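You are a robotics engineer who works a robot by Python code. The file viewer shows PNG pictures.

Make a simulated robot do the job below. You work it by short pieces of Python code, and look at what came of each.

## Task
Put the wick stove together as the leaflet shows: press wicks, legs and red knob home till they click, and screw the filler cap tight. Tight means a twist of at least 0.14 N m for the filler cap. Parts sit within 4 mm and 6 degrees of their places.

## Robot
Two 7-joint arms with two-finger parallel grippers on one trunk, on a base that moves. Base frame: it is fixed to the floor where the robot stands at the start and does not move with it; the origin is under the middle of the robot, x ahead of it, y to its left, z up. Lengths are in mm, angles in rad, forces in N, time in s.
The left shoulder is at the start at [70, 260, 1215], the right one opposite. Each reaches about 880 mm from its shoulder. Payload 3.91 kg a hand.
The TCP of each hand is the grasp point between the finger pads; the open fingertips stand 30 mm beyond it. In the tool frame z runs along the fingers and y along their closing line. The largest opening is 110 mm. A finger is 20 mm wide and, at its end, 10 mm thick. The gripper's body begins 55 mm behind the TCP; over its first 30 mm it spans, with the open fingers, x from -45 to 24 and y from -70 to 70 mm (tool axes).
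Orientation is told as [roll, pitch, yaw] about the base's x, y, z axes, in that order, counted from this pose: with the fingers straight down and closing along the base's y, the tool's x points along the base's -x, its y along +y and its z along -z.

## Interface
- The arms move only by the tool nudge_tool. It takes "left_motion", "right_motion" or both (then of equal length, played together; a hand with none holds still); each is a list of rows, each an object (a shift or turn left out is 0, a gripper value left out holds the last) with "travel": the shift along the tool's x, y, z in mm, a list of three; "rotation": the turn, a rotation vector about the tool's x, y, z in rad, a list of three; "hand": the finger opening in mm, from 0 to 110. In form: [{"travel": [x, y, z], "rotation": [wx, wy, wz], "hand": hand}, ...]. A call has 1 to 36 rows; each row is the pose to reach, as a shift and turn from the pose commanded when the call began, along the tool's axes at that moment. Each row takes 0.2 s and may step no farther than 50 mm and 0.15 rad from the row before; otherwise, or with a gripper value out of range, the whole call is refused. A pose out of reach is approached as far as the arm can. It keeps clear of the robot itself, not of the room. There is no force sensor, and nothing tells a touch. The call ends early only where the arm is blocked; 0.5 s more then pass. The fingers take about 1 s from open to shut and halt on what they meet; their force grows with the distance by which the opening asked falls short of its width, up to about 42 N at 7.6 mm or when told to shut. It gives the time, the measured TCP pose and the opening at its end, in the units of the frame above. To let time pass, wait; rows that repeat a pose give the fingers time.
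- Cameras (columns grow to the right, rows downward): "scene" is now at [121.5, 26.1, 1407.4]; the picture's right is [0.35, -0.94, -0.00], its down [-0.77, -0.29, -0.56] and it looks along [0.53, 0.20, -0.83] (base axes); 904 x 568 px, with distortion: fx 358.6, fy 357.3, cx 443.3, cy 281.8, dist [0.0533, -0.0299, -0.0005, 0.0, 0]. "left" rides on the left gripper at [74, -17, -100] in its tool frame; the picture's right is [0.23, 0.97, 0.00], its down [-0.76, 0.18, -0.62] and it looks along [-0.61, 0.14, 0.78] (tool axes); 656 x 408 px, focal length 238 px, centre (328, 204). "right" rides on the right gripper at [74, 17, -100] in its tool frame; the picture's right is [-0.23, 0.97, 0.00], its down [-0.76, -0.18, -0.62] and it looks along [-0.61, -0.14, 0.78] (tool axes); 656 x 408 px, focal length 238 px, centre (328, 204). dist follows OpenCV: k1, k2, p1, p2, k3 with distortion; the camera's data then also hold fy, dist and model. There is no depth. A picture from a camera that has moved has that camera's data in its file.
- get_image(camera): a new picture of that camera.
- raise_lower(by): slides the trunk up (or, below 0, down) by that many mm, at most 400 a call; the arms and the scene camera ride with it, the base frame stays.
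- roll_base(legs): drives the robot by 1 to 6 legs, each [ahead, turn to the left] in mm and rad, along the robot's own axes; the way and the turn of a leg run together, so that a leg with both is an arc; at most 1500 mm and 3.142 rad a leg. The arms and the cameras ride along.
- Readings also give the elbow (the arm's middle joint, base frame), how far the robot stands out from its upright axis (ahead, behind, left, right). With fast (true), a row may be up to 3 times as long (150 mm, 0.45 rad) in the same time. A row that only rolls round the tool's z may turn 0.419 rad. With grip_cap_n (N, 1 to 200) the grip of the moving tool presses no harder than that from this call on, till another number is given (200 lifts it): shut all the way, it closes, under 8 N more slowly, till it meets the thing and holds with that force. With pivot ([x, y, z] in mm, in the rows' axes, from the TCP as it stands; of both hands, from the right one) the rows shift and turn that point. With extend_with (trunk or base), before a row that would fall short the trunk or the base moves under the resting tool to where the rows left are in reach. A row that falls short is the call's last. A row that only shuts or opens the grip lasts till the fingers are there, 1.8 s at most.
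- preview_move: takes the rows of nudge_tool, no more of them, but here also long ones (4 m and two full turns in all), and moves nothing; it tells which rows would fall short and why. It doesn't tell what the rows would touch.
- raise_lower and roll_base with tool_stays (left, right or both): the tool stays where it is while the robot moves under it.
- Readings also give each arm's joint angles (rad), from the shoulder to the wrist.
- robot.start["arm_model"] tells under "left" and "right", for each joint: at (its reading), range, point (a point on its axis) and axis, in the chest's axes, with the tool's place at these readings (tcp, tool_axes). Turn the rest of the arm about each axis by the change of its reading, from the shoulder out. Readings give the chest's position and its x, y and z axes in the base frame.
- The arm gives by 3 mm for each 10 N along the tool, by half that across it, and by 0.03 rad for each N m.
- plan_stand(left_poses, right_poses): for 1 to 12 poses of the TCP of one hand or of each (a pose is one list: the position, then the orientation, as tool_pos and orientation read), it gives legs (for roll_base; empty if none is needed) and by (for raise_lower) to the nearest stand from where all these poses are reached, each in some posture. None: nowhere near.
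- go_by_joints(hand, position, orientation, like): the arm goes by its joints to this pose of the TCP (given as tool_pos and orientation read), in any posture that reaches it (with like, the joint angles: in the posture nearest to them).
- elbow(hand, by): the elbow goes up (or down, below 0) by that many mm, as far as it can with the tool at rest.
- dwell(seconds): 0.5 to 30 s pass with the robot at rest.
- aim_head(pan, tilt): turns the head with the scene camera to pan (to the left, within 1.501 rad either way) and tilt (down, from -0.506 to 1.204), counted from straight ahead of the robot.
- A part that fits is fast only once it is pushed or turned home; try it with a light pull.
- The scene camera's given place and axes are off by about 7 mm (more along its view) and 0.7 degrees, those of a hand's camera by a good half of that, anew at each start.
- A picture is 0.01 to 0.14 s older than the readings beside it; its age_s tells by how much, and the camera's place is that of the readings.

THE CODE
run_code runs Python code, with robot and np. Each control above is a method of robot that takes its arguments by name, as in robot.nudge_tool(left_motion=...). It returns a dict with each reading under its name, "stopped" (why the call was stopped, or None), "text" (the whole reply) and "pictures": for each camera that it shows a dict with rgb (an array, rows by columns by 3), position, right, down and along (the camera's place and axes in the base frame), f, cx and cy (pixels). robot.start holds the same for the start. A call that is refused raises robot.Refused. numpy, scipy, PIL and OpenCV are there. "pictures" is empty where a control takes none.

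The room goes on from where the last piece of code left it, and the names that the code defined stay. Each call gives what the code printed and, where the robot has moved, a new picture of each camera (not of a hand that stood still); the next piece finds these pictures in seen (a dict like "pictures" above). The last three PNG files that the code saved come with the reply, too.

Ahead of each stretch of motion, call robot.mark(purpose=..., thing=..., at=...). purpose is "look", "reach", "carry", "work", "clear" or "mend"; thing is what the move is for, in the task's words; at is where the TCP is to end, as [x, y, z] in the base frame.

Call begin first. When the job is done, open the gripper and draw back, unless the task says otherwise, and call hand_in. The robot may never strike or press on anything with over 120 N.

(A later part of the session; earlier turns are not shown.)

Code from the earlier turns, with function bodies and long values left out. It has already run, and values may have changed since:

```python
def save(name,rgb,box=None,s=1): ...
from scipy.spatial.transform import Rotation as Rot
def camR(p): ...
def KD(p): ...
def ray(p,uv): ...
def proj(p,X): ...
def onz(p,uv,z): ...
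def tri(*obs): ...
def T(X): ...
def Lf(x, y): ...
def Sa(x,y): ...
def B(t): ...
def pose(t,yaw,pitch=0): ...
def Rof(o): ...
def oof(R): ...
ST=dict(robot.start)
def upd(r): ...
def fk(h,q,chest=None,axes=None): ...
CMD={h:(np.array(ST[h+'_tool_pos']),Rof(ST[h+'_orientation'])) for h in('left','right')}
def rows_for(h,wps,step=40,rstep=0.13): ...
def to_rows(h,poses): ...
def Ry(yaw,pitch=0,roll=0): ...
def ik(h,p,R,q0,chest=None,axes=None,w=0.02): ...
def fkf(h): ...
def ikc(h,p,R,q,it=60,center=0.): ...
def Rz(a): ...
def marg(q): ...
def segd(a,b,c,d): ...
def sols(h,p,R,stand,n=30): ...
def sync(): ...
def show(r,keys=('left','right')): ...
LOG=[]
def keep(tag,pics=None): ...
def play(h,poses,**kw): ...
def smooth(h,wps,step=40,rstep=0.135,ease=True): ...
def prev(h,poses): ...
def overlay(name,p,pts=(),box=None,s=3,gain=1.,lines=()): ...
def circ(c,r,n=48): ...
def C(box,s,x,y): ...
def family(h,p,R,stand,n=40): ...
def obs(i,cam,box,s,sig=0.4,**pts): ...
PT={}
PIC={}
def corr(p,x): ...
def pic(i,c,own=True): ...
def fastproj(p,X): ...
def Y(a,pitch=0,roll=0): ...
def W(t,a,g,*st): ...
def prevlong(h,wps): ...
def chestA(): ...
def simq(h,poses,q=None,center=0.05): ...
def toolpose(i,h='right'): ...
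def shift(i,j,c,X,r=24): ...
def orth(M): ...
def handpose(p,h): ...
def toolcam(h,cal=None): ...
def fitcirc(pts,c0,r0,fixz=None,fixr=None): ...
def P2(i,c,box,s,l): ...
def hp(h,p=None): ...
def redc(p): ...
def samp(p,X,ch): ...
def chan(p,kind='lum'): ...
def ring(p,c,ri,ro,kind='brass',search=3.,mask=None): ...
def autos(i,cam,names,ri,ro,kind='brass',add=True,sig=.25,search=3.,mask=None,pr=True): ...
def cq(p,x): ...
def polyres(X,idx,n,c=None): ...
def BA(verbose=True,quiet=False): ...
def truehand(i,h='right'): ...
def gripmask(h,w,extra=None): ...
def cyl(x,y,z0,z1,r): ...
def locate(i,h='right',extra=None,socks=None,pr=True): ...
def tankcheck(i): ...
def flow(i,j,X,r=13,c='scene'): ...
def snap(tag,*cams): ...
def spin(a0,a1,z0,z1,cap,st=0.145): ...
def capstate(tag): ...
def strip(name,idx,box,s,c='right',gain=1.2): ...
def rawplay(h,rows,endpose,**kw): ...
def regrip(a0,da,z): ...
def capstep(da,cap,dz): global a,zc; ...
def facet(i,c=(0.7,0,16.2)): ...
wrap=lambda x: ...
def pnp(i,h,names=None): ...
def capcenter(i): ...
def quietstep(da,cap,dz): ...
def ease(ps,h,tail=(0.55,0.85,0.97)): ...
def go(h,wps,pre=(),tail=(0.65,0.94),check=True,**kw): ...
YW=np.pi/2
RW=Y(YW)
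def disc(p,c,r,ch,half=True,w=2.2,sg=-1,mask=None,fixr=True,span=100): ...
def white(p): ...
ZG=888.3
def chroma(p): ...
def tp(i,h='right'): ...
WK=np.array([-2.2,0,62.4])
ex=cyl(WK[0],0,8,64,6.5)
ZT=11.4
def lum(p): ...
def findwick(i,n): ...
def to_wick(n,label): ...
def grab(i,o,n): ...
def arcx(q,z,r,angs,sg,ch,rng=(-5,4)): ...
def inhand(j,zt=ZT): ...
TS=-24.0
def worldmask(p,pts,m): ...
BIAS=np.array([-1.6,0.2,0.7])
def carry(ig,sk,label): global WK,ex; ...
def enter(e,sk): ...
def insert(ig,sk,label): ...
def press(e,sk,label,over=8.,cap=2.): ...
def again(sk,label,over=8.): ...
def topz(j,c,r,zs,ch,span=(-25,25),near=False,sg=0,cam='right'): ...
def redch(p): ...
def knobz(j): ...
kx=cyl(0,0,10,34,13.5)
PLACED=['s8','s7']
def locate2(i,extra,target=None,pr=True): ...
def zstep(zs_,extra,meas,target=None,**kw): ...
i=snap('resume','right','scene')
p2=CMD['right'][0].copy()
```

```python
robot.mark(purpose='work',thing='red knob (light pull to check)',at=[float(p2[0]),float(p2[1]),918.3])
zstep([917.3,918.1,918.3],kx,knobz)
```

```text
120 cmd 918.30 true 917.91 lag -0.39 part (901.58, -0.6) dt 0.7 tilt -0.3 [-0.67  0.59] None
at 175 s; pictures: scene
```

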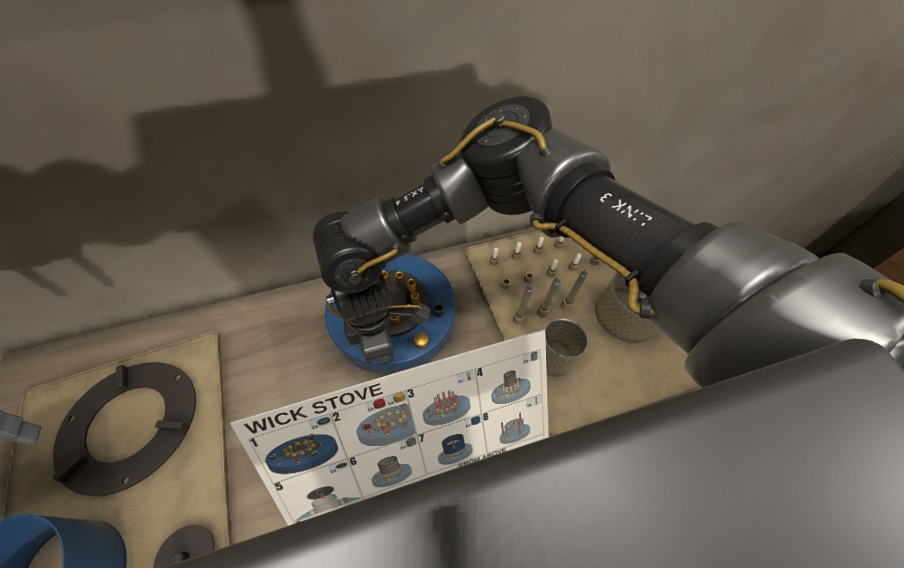

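```python
robot.mark(purpose='clear',thing='red knob',at=[float(p2[0]),float(p2[1]),985.])
r=play('right',[(CMD['right'][0].copy(),RW,34)])
i=snap('knob released','right');t,Rh=locate2(i,kx);print(knobz(i))
strip('a.png',[i-1,i],(270,110,390,230),5,gain=1.4)
print({k:T(PT[k]) for k in ['s%d'%j for j in range(10)]})
print(ZT,BIAS,TS,WK,ZG)
```

```text
right T [568.68   0.64 919.2 ] err [0.12 0.9  0.9 ] rot [-1.42  1.73  0.2 ] w 33.5 t 176.0
log 121 hand by cam [567.89   1.59 919.56] d [-0.67  1.85  1.26] rot [0.84 0.32 1.47]
  loc (6, 0.1) ['s0', 's3', 's4', 's5', 's6', 's9'] true-cmd [-0.53  0.72  1.15]
(901.76, -0.62)
{'s0': array([731.06, -40.44, 914.36]), 's1': array([720.72, -71.99, 914.27]), 's2': array([693.79, -91.49, 914.27]), 's3': array([660.57, -91.5 , 914.35]), 's4': array([633.69, -71.91, 914.34]), 's5': array([623.46, -40.26, 914.35]), 's6': array([633.76,  -8.65, 914.31]), 's7': array([660.71,  10.84, 914.3 ]), 's8': array([693.94,  10.82, 914.28]), 's9': array([720.82,  -8.78, 914.34])}
11.4 [-1.6  0.2  0.7] -24.0 [-0.4   0.15 62.4 ] 888.3
at 176 s; pictures: scene, right, a.png
```

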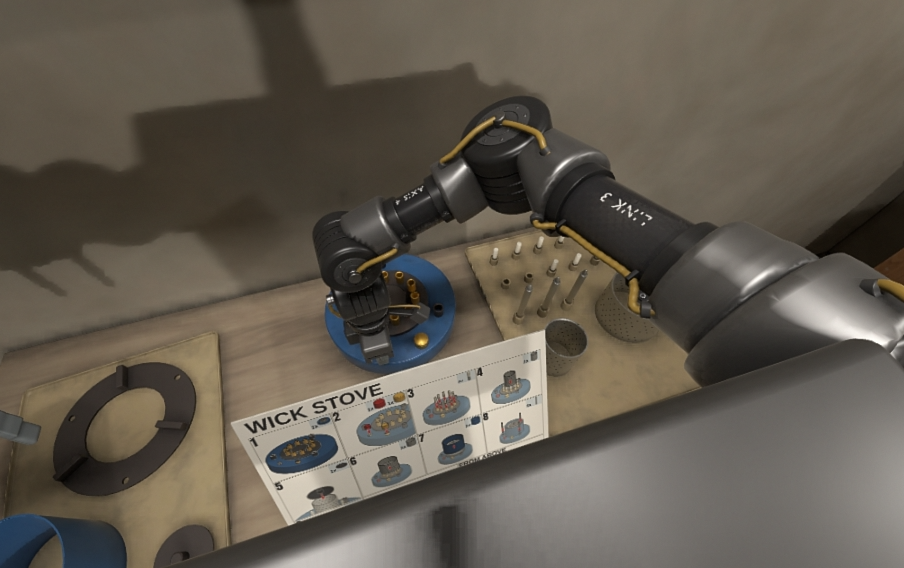

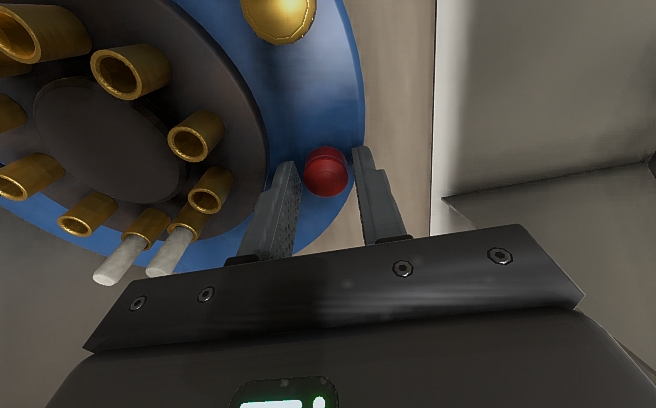

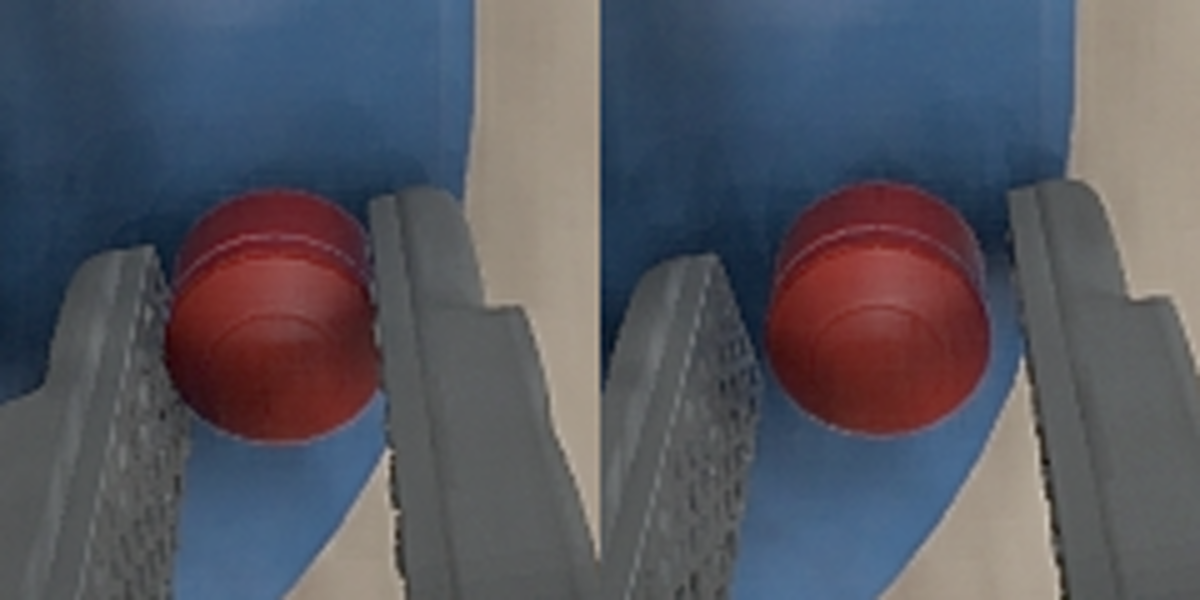

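```python
def wtop(i,sk):
    zs=np.arange(936,950,.05)
    return topz(i,PT[sk],5.5,zs,chroma),topz(i,PT[sk],5.5,zs,lum),topz(i,PT[sk],5.5,zs,lum,near=True,span=(-30,30))
t0=T(CMD['right'][0]);tg=T(PT['s8'])-BIAS*[1,1,0]+[0,0.0,0]
robot.mark(purpose='mend',thing='wick 1 (loose: grip again)',at=[float(x) for x in B((tg[0],tg[1],953))])
r=go('right',[W((t0[0]+8,t0[1],976),YW,30),W((t0[0]+55,t0[1]+5,992),YW,24),W((tg[0]-4,tg[1],988),YW,22),W((tg[0],tg[1],977),YW,22)],pre=[(B((t0[0],t0[1],932)),RW,34),(B((t0[0],t0[1],955)),RW,34)],step=45,tail=(0.6,0.88,0.98))
i=snap('hover s8 empty','right');t,Rh=locate2(i,None);print('hand-socket',T(t-PT['s8']),wtop(i,'s8'),wtop(i,'s7'),knobz(i))
```

```text
right T [696.43   9.77 974.9 ] err [ 0.9  -0.85 -2.1 ] rot [-4.04  4.2   0.2 ] w 21.6 t 178.0
log 122 hand by cam [696.11  11.2  976.24] d [ 0.57  0.59 -0.76] rot [-2.46  4.68  1.52]
  loc (7, 0.13) ['s0', 's1', 's5', 's6', 's9', 'g0', 'g2'] true-cmd [-0.98 -0.22 -0.19]
hand-socket [ 0.62 -0.42 62.52] ((941.81, 0.35), (941.42, -0.1), (944.49, 0.29)) ((943.85, 0.36), (943.5, -0.55), (944.39, -0.31)) (901.76, -0.44)
at 178 s; pictures: scene, right
```

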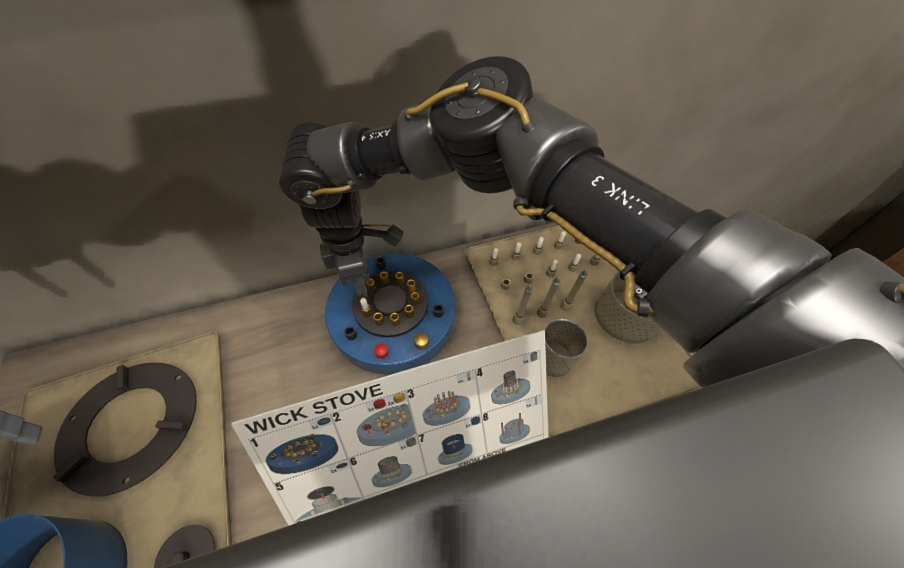

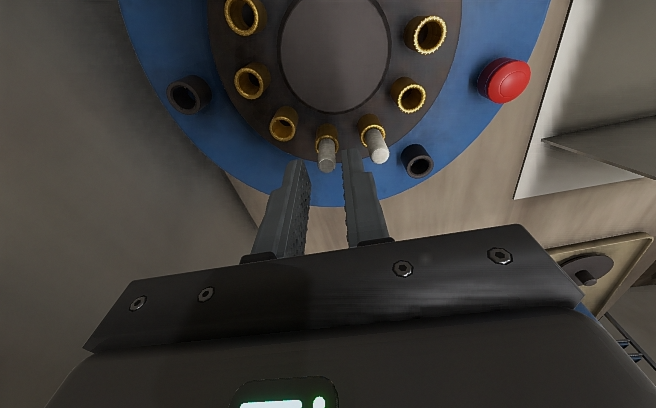

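```python
def regrip(sk,t,ztop,label):
    global WK,ex
    p=CMD['right'][0]-(t-PT[sk])*[1,1,0]*.8;zg=ztop+ZT-.6
    r=play('right',[(np.r_[p[:2],z],RW,g) for z,g in((zg+11,20),(zg+3,19),(zg+.4,19),(zg,19),(zg,0))],grip_cap_n=200)
    if sk in PLACED: PLACED.remove(sk)
    zt=PT[sk][2]+62.4
    robot.mark(purpose='mend',thing=label+' (lift clear, press home again)',at=[float(p[0]),float(p[1]),float(zt+TS)])
    r=play('right',[(np.r_[p[:2],zt+z],RW,0) for z in (-16,-2,6,4,3.1,2.9)])
    i=snap('rehover '+sk,'right');(xt,_),(xb,_)=inhand(i);WK=np.array([xb+.25,.15,62.4]);ex=cyl(WK[0],0,8,64,6.3)
    t,Rh=locate2(i,ex,sk);e=t+Rh@WK-PT[sk];print('hover tip-socket',T(e),'inhand',inhand(i),'w',ST['right_grip_width']);return i,e
i,e=regrip('s8',t,942.0,'wick 1')
strip('c.png',[i],(285,110,365,205),8,gain=1.4)
```

```text
right T [694.85  12.28 952.3 ] err [-0.19  1.33 -0.5 ] rot [4.43 3.07 1.21] w 10.5 t 180.1
right T [695.46  11.32 980.2 ] err [0.42 0.37 0.62] rot [2.25 3.59 0.21] w 10.5 t 181.9
log 123 hand by cam [694.35  10.97 981.16] d [-0.69  0.02  1.57] rot [3.97 2.28 0.88]
  loc (8, 0.13) ['s0', 's1', 's5', 's6', 's8', 's9', 'g0', 'g2'] true-cmd [-0.94 -0.15  0.88]
hover tip-socket [-0.15 -0.43  3.78] inhand ((0.16, 0.45), (0.45, 0.76)) w 10.5
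at 182 s; pictures: scene, right, c.png
```

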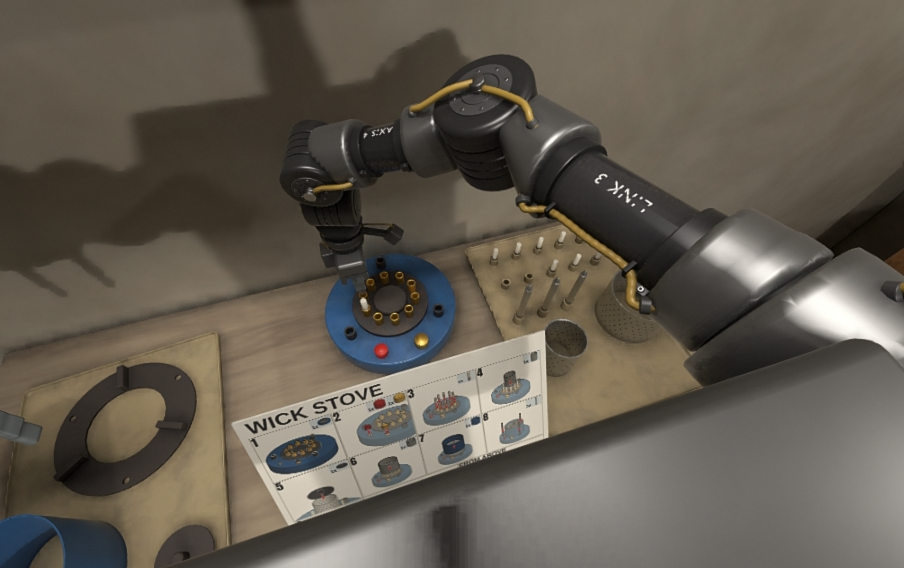

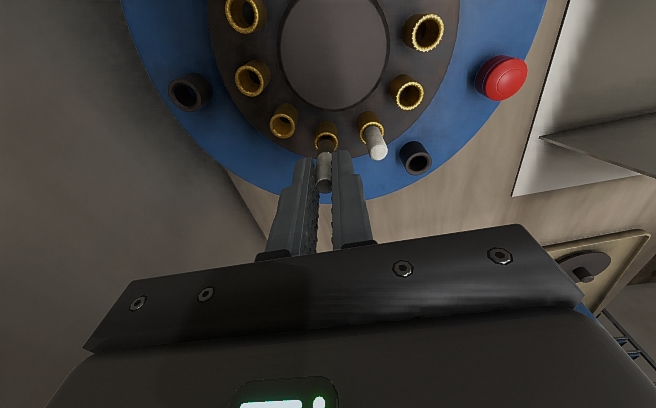

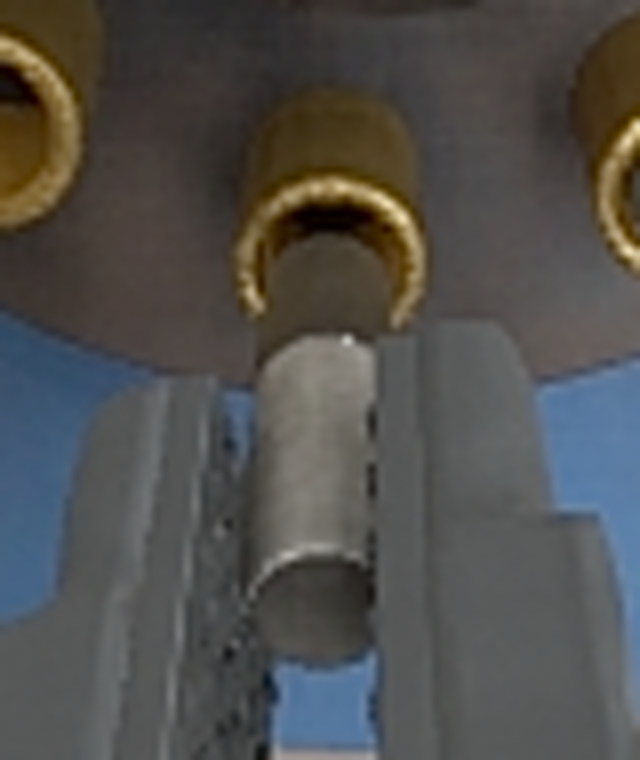

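```python
def press(e,sk,label,over=7.):
    p2=CMD['right'][0]-e*[1,1,0]*.5;zs=PT[sk][2]+TS+62.4
    robot.mark(purpose='work',thing=label+' (press home)',at=[float(p2[0]),float(p2[1]),float(zs)])
    r=play('right',[(np.r_[p2[:2],z],RW,0) for z in (961,zs+2,zs-2,zs-over+1.5,zs-over,zs-over+2,zs-3.2,zs-2.6)])
    i=snap('press '+sk,'right');t,Rh=locate2(i,ex,sk);e=t+Rh@WK-PT[sk];print('press tip-socket',T(e),'hand z %.2f'%t[2],'inhand',inhand(i)[0],wtop(i,sk));return i,e,t[2]
i1,e=enter(e,'s8')
if e[2]<-5.5 and np.linalg.norm(e[:2])<1.3:
    i2,e,zh=press(e,'s8','wick 1')
    strip('c.png',[i1,i2],(285,110,365,205),6,gain=1.4)
```

```text
right T [695.38  10.52 968.3 ] err [ 0.18 -0.87 -0.5 ] rot [2.25 3.59 0.21] w 10.5 t 183.1
log 124 hand by cam [695.64  11.39 968.83] d [0.44 0.   0.03] rot [5.17 3.22 1.12]
  loc (7, 0.15) ['s0', 's1', 's5', 's6', 's9', 'g0', 'g2'] true-cmd [-0.56 -0.05  0.43]
in tip-socket [ 0.31  0.18 -7.46]
right T [694.46  11.45 953.  ] err [-0.58  0.15  2.92] rot [2.48 2.62 0.21] w 10.5 t 184.8
log 125 hand by cam [694.55  11.78 952.98] d [-0.49  0.48  2.9 ] rot [3.88 0.49 0.41]
  loc (7, 0.17) ['s0', 's1', 's5', 's6', 's9', 'g0', 'g2'] true-cmd [-0.93 -0.02  2.7 ]
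press tip-socket [ -0.03   0.04 -23.9 ] hand z 952.79 inhand (0.17, 0.55) ((940.81, 0.37), (941.88, 0.53), (944.14, 0.82))
at 185 s; pictures: scene, right, c.png
```

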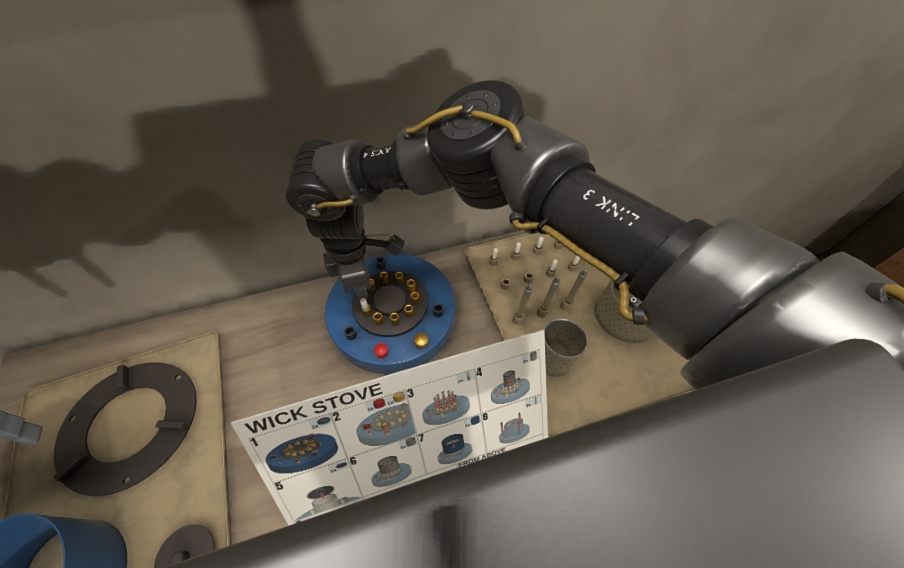

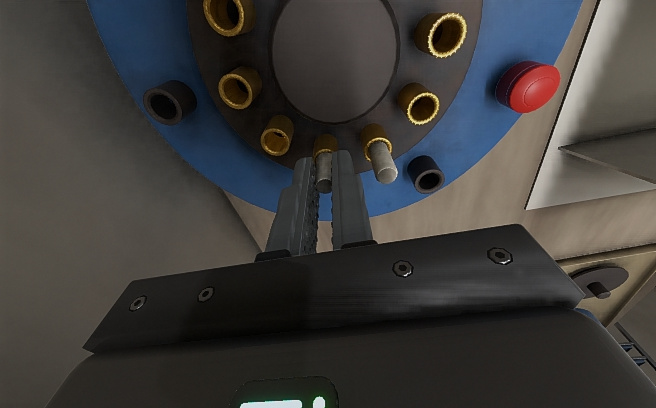

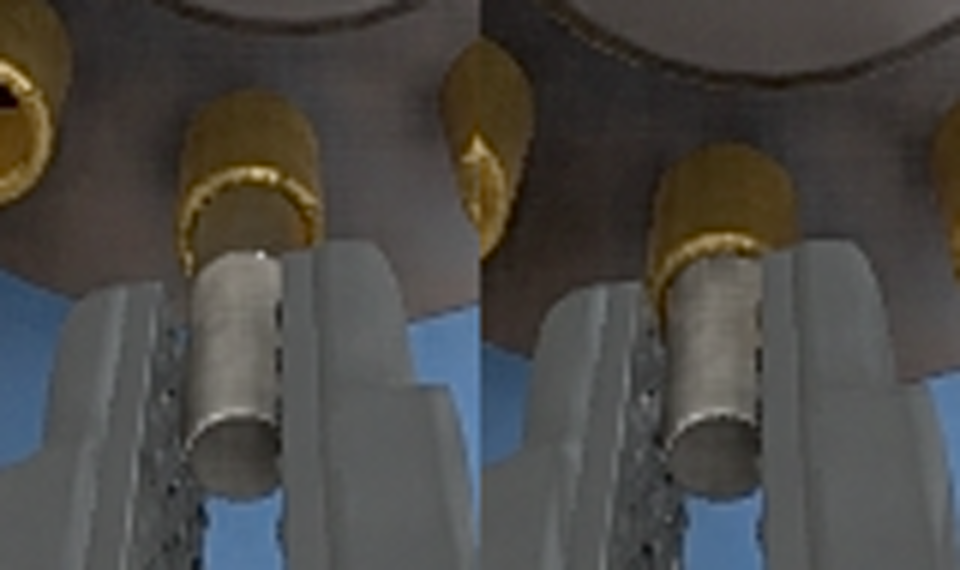

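```python
def release(zh,sk,label,off=-0.6):
    p2=CMD['right'][0].copy()
    robot.mark(purpose='work',thing=label+' (light pull to check)',at=[float(p2[0]),float(p2[1]),float(zh+off)])
    r=play('right',[(np.r_[p2[:2],z],RW,0) for z in (zh+off-.7,zh+off-.15,zh+off)])
    ia=snap('pull '+sk,'right');t,Rh=locate2(ia,ex,sk,False);za=t[2]
    robot.mark(purpose='clear',thing=label,at=[float(p2[0]),float(p2[1]),985.])
    r=play('right',[(CMD['right'][0].copy(),RW,19)])
    if sk not in PLACED: PLACED.append(sk)
    i=snap('released '+sk,'right');t,Rh=locate2(i,ex,None,False)
    print('\nhand z: pressed %.2f pulled %.2f released %.2f (cmd %.2f)'%(zh,za,t[2],zh+off));print(' pulled',wtop(ia,sk));print(' released',wtop(i,sk));return i
i3=release(zh,'s8','wick 1')
strip('c.png',[i2,i3-1,i3],(285,110,365,205),5,gain=1.4)
```

```text
right T [694.46  11.45 953.  ] err [-0.58  0.15  0.81] rot [2.48 2.62 0.21] w 10.5 t 185.5
log 126 hand by cam [694.54  11.75 952.93] d [-0.5   0.45  0.74] rot [4.54 0.34 0.46]
right T [694.51  11.23 952.5 ] err [-0.53 -0.07  0.31] rot [2.48 2.62 0.21] w 19.1 t 186.5
log 127 hand by cam [694.59  11.45 952.47] d [-0.45  0.15  0.28] rot [3.73 0.47 0.29]

hand z: pressed 952.79 pulled 952.81 released 951.89 (cmd 952.19)
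 pulled ((941.06, 0.34), (941.94, 0.39), (944.12, 0.81))
 released ((941.58, 0.36), (942.05, 0.16), (943.95, 0.53))
at 186 s; pictures: scene, right, c.png
```

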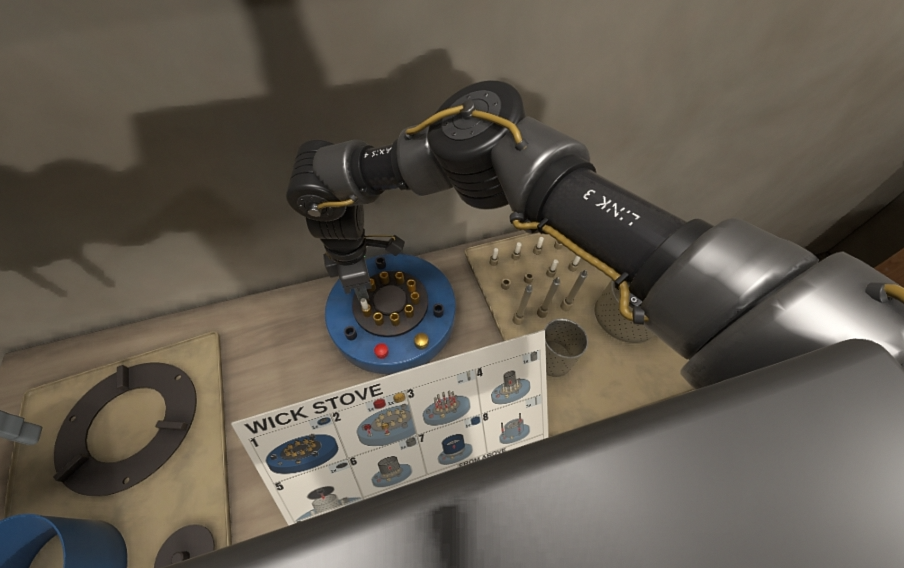

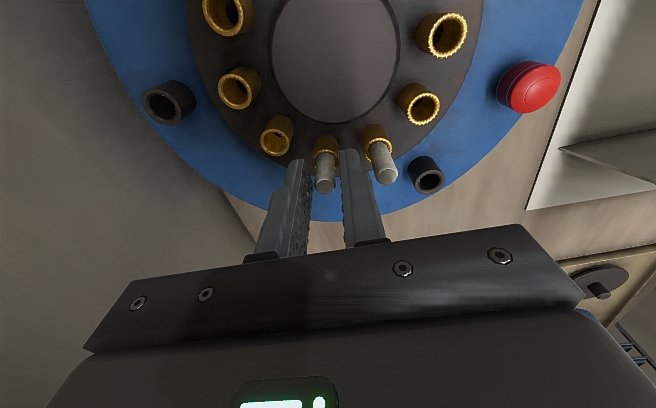

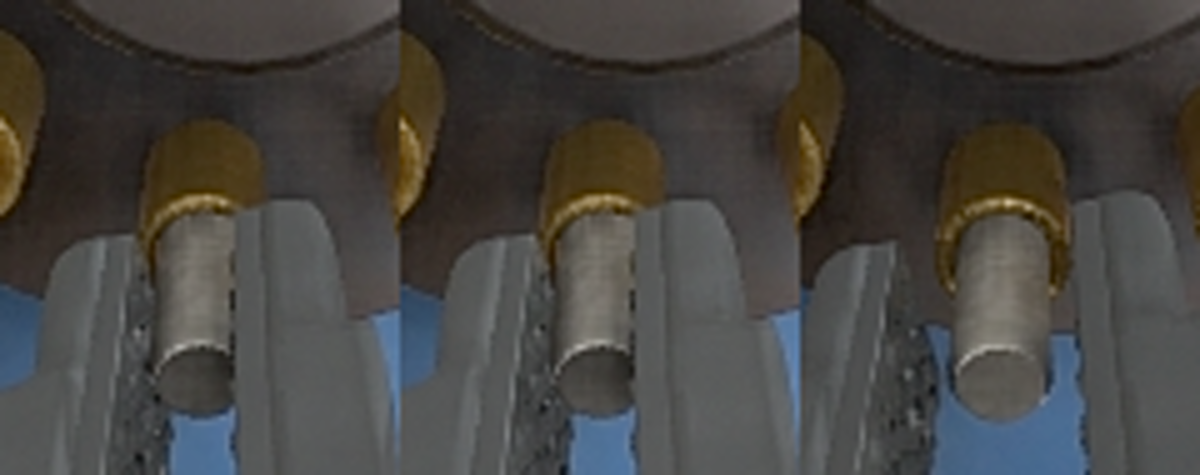

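```python
p2=CMD['right'][0].copy();zh=952.8
robot.mark(purpose='work',thing='wick 1 (light pull to check)',at=[float(p2[0]),float(p2[1]),float(zh+5)])
r=play('right',[(p2,RW,0)],grip_cap_n=1)
ia=snap('feather s8','right');t,Rh=locate2(ia,ex,None,False);print(t[2],wtop(ia,'s8'))
r=play('right',[(np.r_[p2[:2],z],RW,0) for z in (zh,zh+.8,zh+1.6,zh+2.4,zh+3.2,zh+4,zh+4.3)])
ib=snap('feather pull s8','right');t,Rh=locate2(ib,ex,None,False);print(t[2],wtop(ib,'s8'))
strip('c.png',[i3,ia,ib],(285,110,365,205),5,gain=1.4)
```

```text
right T [696.56  11.69 952.4 ] err [1.52 0.39 0.21] rot [2.25 3.6  1.21] w 11.3 t 188.1
log 128 hand by cam [694.65  12.9  951.24] d [-0.39  1.6  -0.94] rot [6.43 2.02 1.03]
952.0964100161625 ((940.68, 0.39), (941.77, 0.53), (943.89, 0.79))
right T [694.95  11.34 956.3 ] err [-0.1   0.04 -0.8 ] rot [ 4.27 -5.18  1.19] w 11.4 t 190.1
log 129 hand by cam [694.41  11.67 956.33] d [-0.63  0.37 -0.77] rot [ 3.24 -4.95 -0.14]
956.1186675570844 ((943.92, 0.34), (944.7, 0.33), (946.44, 0.75))
at 190 s; pictures: scene, right, c.png
```

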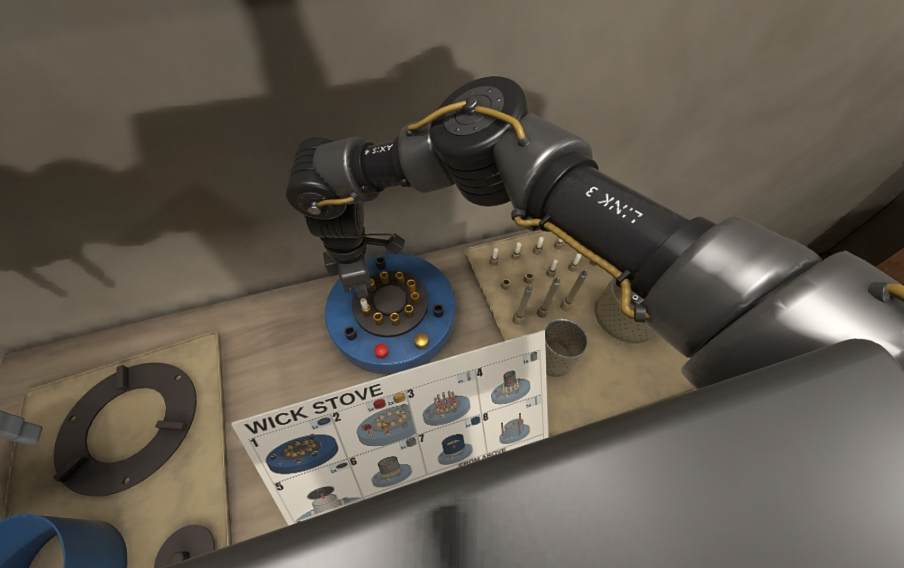

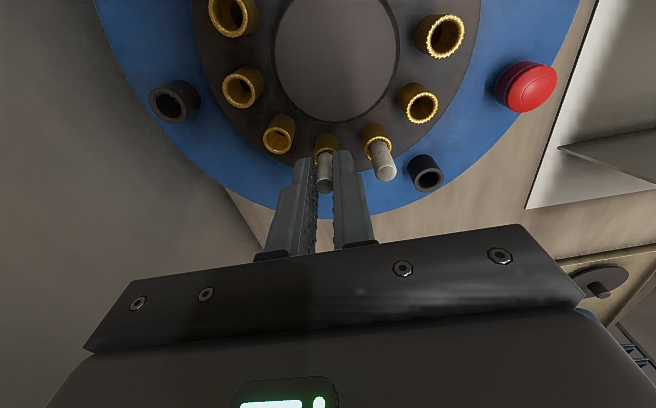

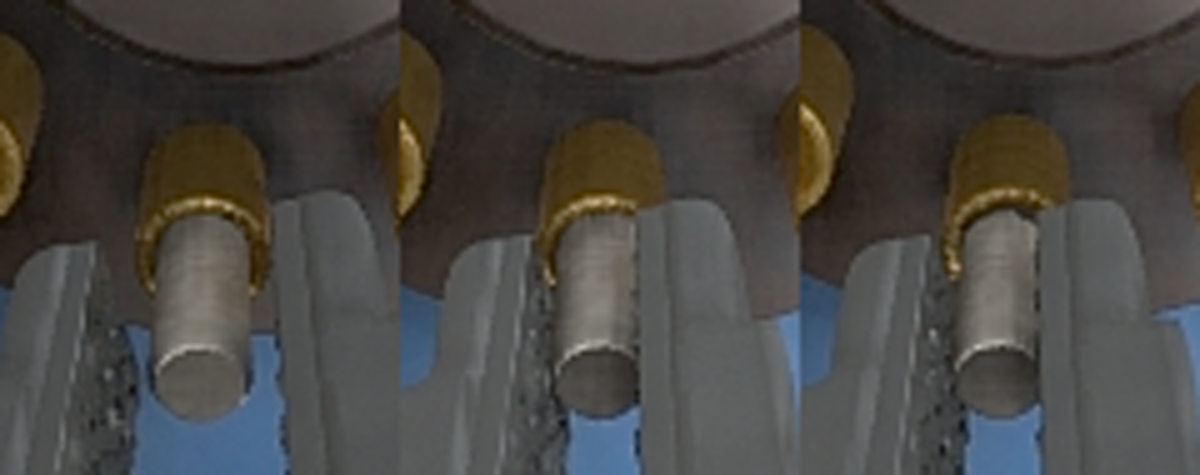

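```python
print(LOG[100].keys())
for j in range(55,len(LOG)):
    L=LOG[j];st=L['st']
    if 'right' not in L['pics']: continue
    t,Rh=truehand(j);cm=L.get('cmd',None)
    try: c=T(cm['right'][0]) if cm else None
    except Exception as ee: c=None
    print(j,L.get('tag'),'t %.1f'%st['clock'],'w',st['right_grip_width'],'true',T(t).round(2),'cmd',None if c is None else c.round(2),'pnp' if (j,'right') in PIC else '')
```

```text
dict_keys(['tag', 'pics', 'st'])
55 cap t 86.1 w 27.9 true [568.66 -79.92 916.75] cmd None pnp
56 cap regrip3 t 90.9 w 27.8 true [566.67 -80.63 916.5 ] cmd None pnp
57 cap pull2 t 91.4 w 27.9 true [566.7  -80.63 916.54] cmd None pnp
58 cap t 93.3 w 28.0 true [566.55 -79.68 916.11] cmd None pnp
59 cap t 95.2 w 28.0 true [567.   -78.97 916.13] cmd None pnp
60 cap t 97.0 w 28.0 true [568.24 -78.24 915.73] cmd None pnp
61 cap t 98.8 w 28.0 true [568.75 -79.43 915.11] cmd None pnp
62 cap regrip4 t 104.3 w 27.9 true [566.69 -80.58 916.43] cmd None pnp
63 cap t 106.9 w 28.2 true [567.36 -79.24 915.86] cmd None pnp
64 cap t 109.6 w 28.2 true [568.   -79.65 915.26] cmd None pnp
65 cap t 112.6 w 28.4 true [567.53 -79.54 914.96] cmd None pnp
66 cap t 114.6 w 27.9 true [567.72 -81.41 915.06] cmd None pnp
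67 cap t 115.2 w 27.7 true [567.63 -79.64 915.09] cmd None pnp
68 w5 hover t 118.7 w 24.8 true [ 679.13 -313.62  921.31] cmd None pnp
69 w5 pre t 119.9 w 20.7 true [ 680.83 -317.81  888.67] cmd None 
70 w5 grip t 120.7 w 10.0 true [ 681.01 -317.45  888.46] cmd None 
71 w5 over t 123.9 w 10.0 true [ 692.26   10.26 1000.1 ] cmd None pnp
72 w hover t 124.9 w 10.0 true [693.6    9.24 980.32] cmd None pnp
73 w in t 126.1 w 10.0 true [694.27   8.83 970.27] cmd None pnp
74 w press t 127.3 w 10.0 true [694.16   8.86 952.65] cmd None pnp
75 w pull t 128.0 w 10.0 true [694.2    8.84 952.68] cmd None pnp
76 w6 hover t 131.9 w 23.5 true [ 681.64 -375.84  921.15] cmd None 
77 w6 grip t 133.5 w 10.5 true [ 680.32 -376.05  888.68] cmd None 
78 hover s7 t 137.1 w 10.5 true [661.03  10.45 980.44] cmd None pnp
79 in s7 t 138.5 w 10.5 true [660.51   9.63 969.23] cmd None pnp
80 press s7 t 139.8 w 10.5 true [660.79  10.59 952.31] cmd None pnp
81 pull s7 t 140.9 w 10.5 true [661.23  10.59 953.62] cmd None pnp
82 rehover s7 t 142.6 w 10.5 true [661.15  10.47 979.74] cmd None pnp
83 in s7 t 143.8 w 10.5 true [660.53  10.81 970.09] cmd None pnp
84 press s7 t 144.9 w 10.5 true [660.81  10.61 952.26] cmd None pnp
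85 pull s7 t 145.5 w 10.5 true [660.95  10.54 952.46] cmd None pnp
86 pull more t 146.1 w 10.5 true [661.34  10.44 954.39] cmd None pnp
87 rehover s7 t 147.6 w 10.5 true [661.25   9.82 979.08] cmd None pnp
88 in s7 t 148.7 w 10.5 true [660.49  10.85 971.08] cmd None pnp
89 press s7 t 150.4 w 10.5 true [660.92  10.59 952.36] cmd None pnp
90 pull s7 t 152.1 w 11.4 true [661.34  10.3  958.03] cmd None pnp
91 dead t 153.1 w 10.4 true [661.46  10.57 956.46] cmd None pnp
92 dead t 153.7 w 10.4 true [661.43  10.69 956.75] cmd None pnp
93 dead t 154.2 w 10.4 true [661.43  10.82 957.64] cmd None pnp
94 knob again t 157.5 w 40.4 true [567.68   0.59 949.44] cmd None pnp
95 knob regrip t 159.2 w 24.6 true [567.97   0.32 919.54] cmd None pnp
96 knob repress t 160.4 w 24.6 true [567.58   0.25 918.39] cmd None pnp
97 knob repull t 161.9 w 24.6 true [567.9    0.47 922.25] cmd None pnp
98 knob rest t 161.9 w 24.6 true [567.92   0.47 922.24] cmd None pnp
99 z t 163.5 w 24.6 true [568.24   0.18 939.  ] cmd None pnp
100 z t 164.5 w 24.6 true [567.75  -0.23 925.65] cmd None pnp
101 z t 165.0 w 24.6 true [567.96  -0.08 924.49] cmd None pnp
102 z t 165.6 w 24.6 true [567.74  -0.29 922.67] cmd None pnp
103 z t 166.1 w 24.6 true [567.96  -0.02 921.  ] cmd None pnp
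104 z t 166.5 w 24.6 true [567.85  -0.18 920.19] cmd None pnp
105 z t 166.8 w 24.6 true [568.07  -0.15 919.07] cmd None pnp
106 z t 167.2 w 24.6 true [567.58   0.22 918.39] cmd None pnp
107 z t 167.6 w 24.6 true [567.53   0.22 918.39] cmd None pnp
108 z t 168.2 w 24.6 true [567.47   0.11 918.55] cmd None pnp
109 z t 169.0 w 24.6 true [567.58   0.27 918.38] cmd None pnp
110 z t 169.3 w 24.6 true [567.61   0.26 918.39] cmd None pnp
111 z t 169.6 w 24.6 true [567.66   0.26 918.38] cmd None pnp
112 z t 170.0 w 24.6 true [567.52   0.14 918.57] cmd None pnp
113 z t 170.3 w 24.6 true [567.62   0.29 918.4 ] cmd None pnp
114 z t 170.7 w 24.6 true [567.64   0.27 918.38] cmd None pnp
115 z t 171.1 w 24.6 true [567.63   0.24 918.42] cmd None pnp
116 z t 171.6 w 24.6 true [567.79  -0.25 921.53] cmd None pnp
117 resume t 171.6 w 24.6 true [567.84  -0.31 921.41] cmd None 
118 z t 172.7 w 24.6 true [567.6    0.28 928.15] cmd None pnp
119 z t 174.6 w 24.6 true [567.89   0.36 917.83] cmd None pnp
120 z t 175.3 w 24.6 true [567.89   0.33 917.91] cmd None pnp
121 knob released t 176.0 w 33.5 true [568.03   0.46 919.45] cmd None pnp
122 hover s8 empty t 178.0 w 21.6 true [694.56  10.4  976.81] cmd None pnp
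123 rehover s8 t 181.9 w 10.5 true [694.1   10.8  980.47] cmd None pnp
124 in s8 t 183.1 w 10.5 true [694.63  11.34 969.23] cmd None pnp
125 press s8 t 184.8 w 10.5 true [694.11  11.28 952.79] cmd None pnp
126 pull s8 t 185.5 w 10.5 true [694.12  11.25 952.81] cmd None pnp
127 released s8 t 186.5 w 19.1 true [694.    11.42 951.89] cmd None pnp
128 feather s8 t 188.1 w 11.3 true [694.08  11.43 952.1 ] cmd None pnp
129 feather pull s8 t 190.1 w 11.4 true [694.23  10.61 956.12] cmd None pnp
at 190 s; pictures: none, as the robot has not moved
```

```python
p2=CMD['right'][0].copy();zt=PT['s8'][2]+62.4
if 's8' in PLACED: PLACED.remove('s8')
robot.mark(purpose='mend',thing='wick 1 (lift clear, press home again)',at=[float(p2[0]),float(p2[1]),float(zt+TS)])
r=play('right',[(p2,RW,0)],grip_cap_n=200)
r=play('right',[(np.r_[p2[:2],zt+z],RW,0) for z in (-12,0,7,5,3.8,3.6)])
i=snap('rehover s8','right');q=tp(i);print(inhand(i),inhand(i,ZT+1))
t,Rh=locate2(i,ex,'s8');e=t+Rh@WK-PT['s8'];print('hover tip-socket',T(e))
strip('c.png',[123,i],(285,110,365,205),6,gain=1.4)
```

```text
right T [695.01  11.63 956.5 ] err [-0.03  0.33 -0.6 ] rot [ 1.87 -3.67  1.2 ] w 10.2 t 190.8
right T [693.85  11.49 981.  ] err [-1.19  0.19  0.72] rot [ 3.82 -3.23  1.2 ] w 10.2 t 192.2
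log 130 hand by cam [693.97  11.74 980.85] d [-1.08  0.44  0.57] rot [ 1.13 -3.84  0.98]
((-0.03, 0.49), (-0.11, 0.74)) ((-0.77, 0.48), (-0.59, 0.73))
  loc (8, 0.14) ['s0', 's1', 's5', 's6', 's8', 's9', 'g0', 'g2'] true-cmd [-0.63  0.05  0.75]
hover tip-socket [ 0.57 -0.07  4.35]
at 192 s; pictures: scene, right, c.png
```

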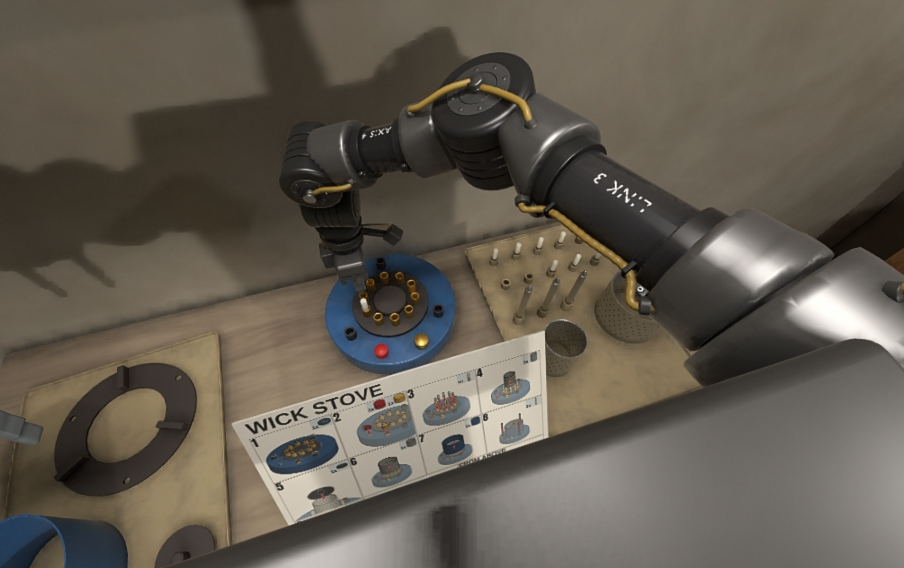

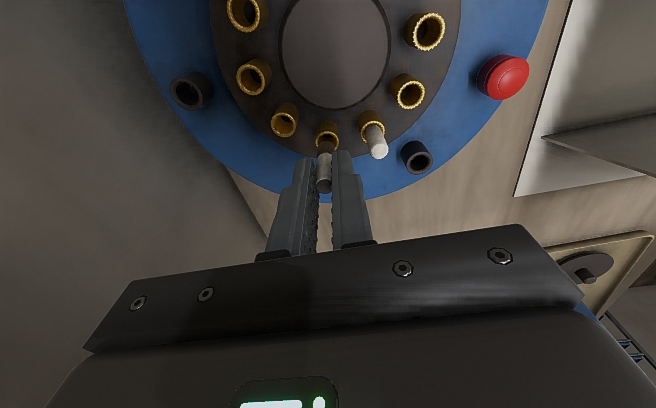

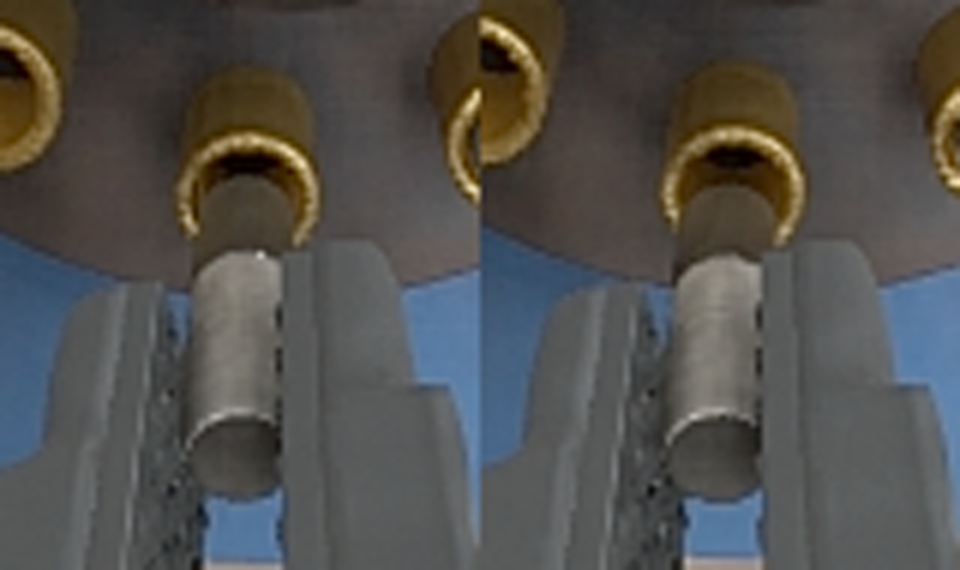

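```python
WK=np.array([-0.1,.15,62.4]);ex=cyl(WK[0],0,8,64,6.3)
e=t+Rh@WK-PT['s8'];print(T(e))
i1,e=enter(e,'s8')
def wm(i):
    t,Rh=truehand(i);return T(t+Rh@WK-PT['s8']).round(2),inhand(i)[0][0],(Rot.from_matrix(Rh@RW.T).as_rotvec()*1000).round(1)
if e[2]<-5.5 and np.linalg.norm(e[:2])<1.3:
    CMD['right']=(CMD['right'][0],RW)
    robot.mark(purpose='work',thing='wick 1 (press home)',at=[float(p2[0]),float(p2[1]),952.7])
    zstep([962,958,956.5,956],ex,wm)
    for z in (955,954,953,952,951,950): zstep([z],ex,wm)
```

```text
[0.57 0.73 4.35]
right T [693.25  10.19 969.3 ] err [-1.23 -0.38  0.37] rot [ 2.32 -5.62  1.2 ] w 10.2 t 193.4
log 131 hand by cam [692.84  11.81 968.84] d [-1.63  1.24 -0.09] rot [ 2.01 -5.37  0.19]
  loc (7, 0.14) ['s0', 's1', 's5', 's6', 's9', 'g0', 'g2'] true-cmd [-1.11  0.19  0.29]
in tip-socket [-0.37  0.17 -7.46]
132 cmd 956.00 true 956.40 lag 0.40 part (array([ -0.28,   0.28, -20.28]), -0.02, array([ 6. , -4.7, -0.1])) dt 1.0 tilt -0.3 [-1.04  0.14] None
133 cmd 955.00 true 955.97 lag 0.97 part (array([ -0.19,   0.07, -20.71]), -0.03, array([ 5.1, -4.1, -0.2])) dt 0.4 tilt -0.2 [-0.9  -0.04] None
134 cmd 954.00 true 954.44 lag 0.44 part (array([ -0.26,   0.35, -22.24]), -0.02, array([ 2. , -4. , -0.4])) dt 0.4 tilt -0.2 [-0.91  0.44] None
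135 cmd 953.00 true 953.95 lag 0.95 part (array([ -0.37,   0.16, -22.74]), -0.04, array([ 3.1, -0.5, -1.1])) dt 0.5 tilt -0.4 [-0.83  0.13] None
136 cmd 952.00 true 953.05 lag 1.05 part (array([ -0.42,   0.22, -23.63]), -0.02, array([ 1.8,  1.9, -0.7])) dt 0.5 tilt -0.1 [-0.71  0.23] None
137 cmd 951.00 true 952.35 lag 1.35 part (array([ -0.03,   0.54, -24.33]), -0.12, array([-1. ,  0. , -1.2])) dt 0.3 tilt -0.5 [-0.41  0.75] None
138 cmd 950.00 true 952.22 lag 2.22 part (array([  0.03,   0.51, -24.47]), -0.13, array([-0.2, -0.3, -1.2])) dt 0.3 tilt -0.2 [-0.37  0.68] None
at 197 s; pictures: scene, right
```

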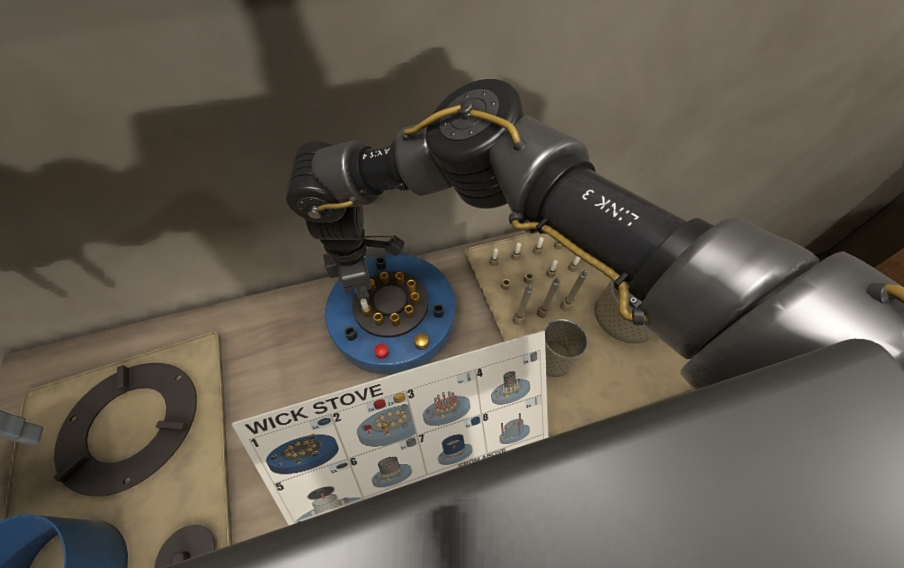

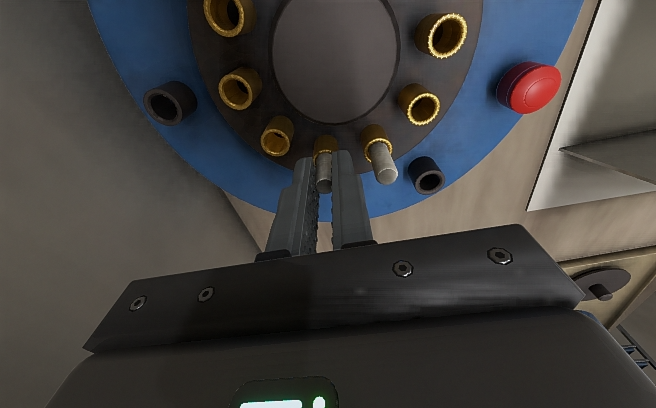

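```python
zstep([946,942,941,944,948,950.5,951],ex,wm)
robot.mark(purpose='work',thing='wick 1 (light pull to check)',at=[float(p2[0]),float(p2[1]),953.2])
z0=truehand(len(LOG)-1)[0][2]
for dz in (0,0.5,1.0):
    z=zstep([z0+dz],ex,wm)
    if z>z0+.5: break
```

```text
139 cmd 951.00 true 952.23 lag 1.23 part (array([  0.1 ,   0.55, -24.46]), -0.12, array([ 0.8, -1.2, -1.3])) dt 1.6 tilt 0.1 [-0.37  0.67] None
140 cmd 952.23 true 952.22 lag -0.00 part (array([  0.09,   0.55, -24.46]), -0.12, array([ 0.5, -0.7, -1.1])) dt 0.4 tilt 0.0 [-0.35  0.68] None
141 cmd 952.73 true 952.22 lag -0.51 part (array([  0.08,   0.55, -24.46]), -0.13, array([ 0.3, -0.3, -1.2])) dt 0.3 tilt -0.1 [-0.32  0.69] None
142 cmd 953.23 true 952.24 lag -0.99 part (array([  0.08,   0.58, -24.45]), -0.13, array([ 0.7, -0.4, -1.3])) dt 0.4 tilt -0.3 [-0.34  0.69] None
at 199 s; pictures: scene
```

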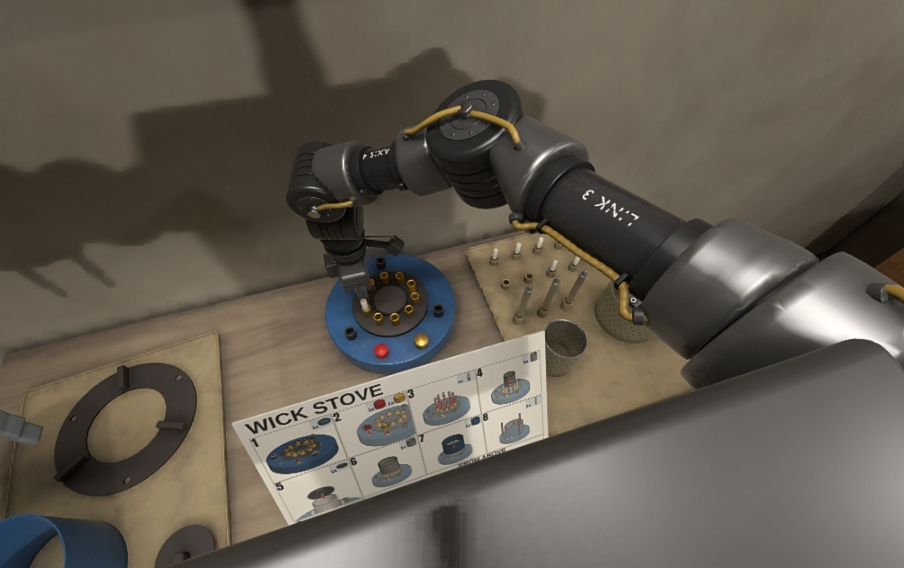

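```python
z=zstep([z0+1.3],ex,wm);ia=len(LOG)-1
if z<z0+.3:
    robot.mark(purpose='clear',thing='wick 1',at=[float(p2[0]),float(p2[1]),985.])
    r=play('right',[(CMD['right'][0].copy(),RW,19)]);PLACED.append('s8')
    i=snap('released s8','right');t,Rh=locate2(i,ex,None);print(t[2],wm(i),wtop(ia,'s8'),wtop(i,'s8'))
    strip('c.png',[ia,i],(285,110,365,205),6,gain=1.4)
```

```text
143 cmd 953.53 true 952.23 lag -1.30 part (array([  0.07,   0.57, -24.46]), -0.13, array([ 0.6, -0.3, -0.9])) dt 0.2 tilt -0.4 [-0.35  0.69] None
right T [695.22   9.84 953.2 ] err [ 0.75 -0.73 -0.33] rot [-3.15  0.3   1.2 ] w 19.4 t 200.3
log 144 hand by cam [694.75   9.65 953.75] d [ 0.27 -0.92  0.23] rot [-0.89 -1.03  1.54]
  loc (7, 0.18) ['s0', 's1', 's5', 's6', 's9', 'g0', 'g2'] true-cmd [-0.42 -0.51 -0.3 ]
953.2263955197275 (array([  0.  ,  -0.66, -23.46]), 2.0, array([ 0.1, -0.5, -1. ])) ((940.77, 0.34), (941.68, 0.39), (943.71, 0.82)) ((941.79, 0.36), (938.18, 0.09), (944.07, 0.41))
at 200 s; pictures: scene, right, c.png
```

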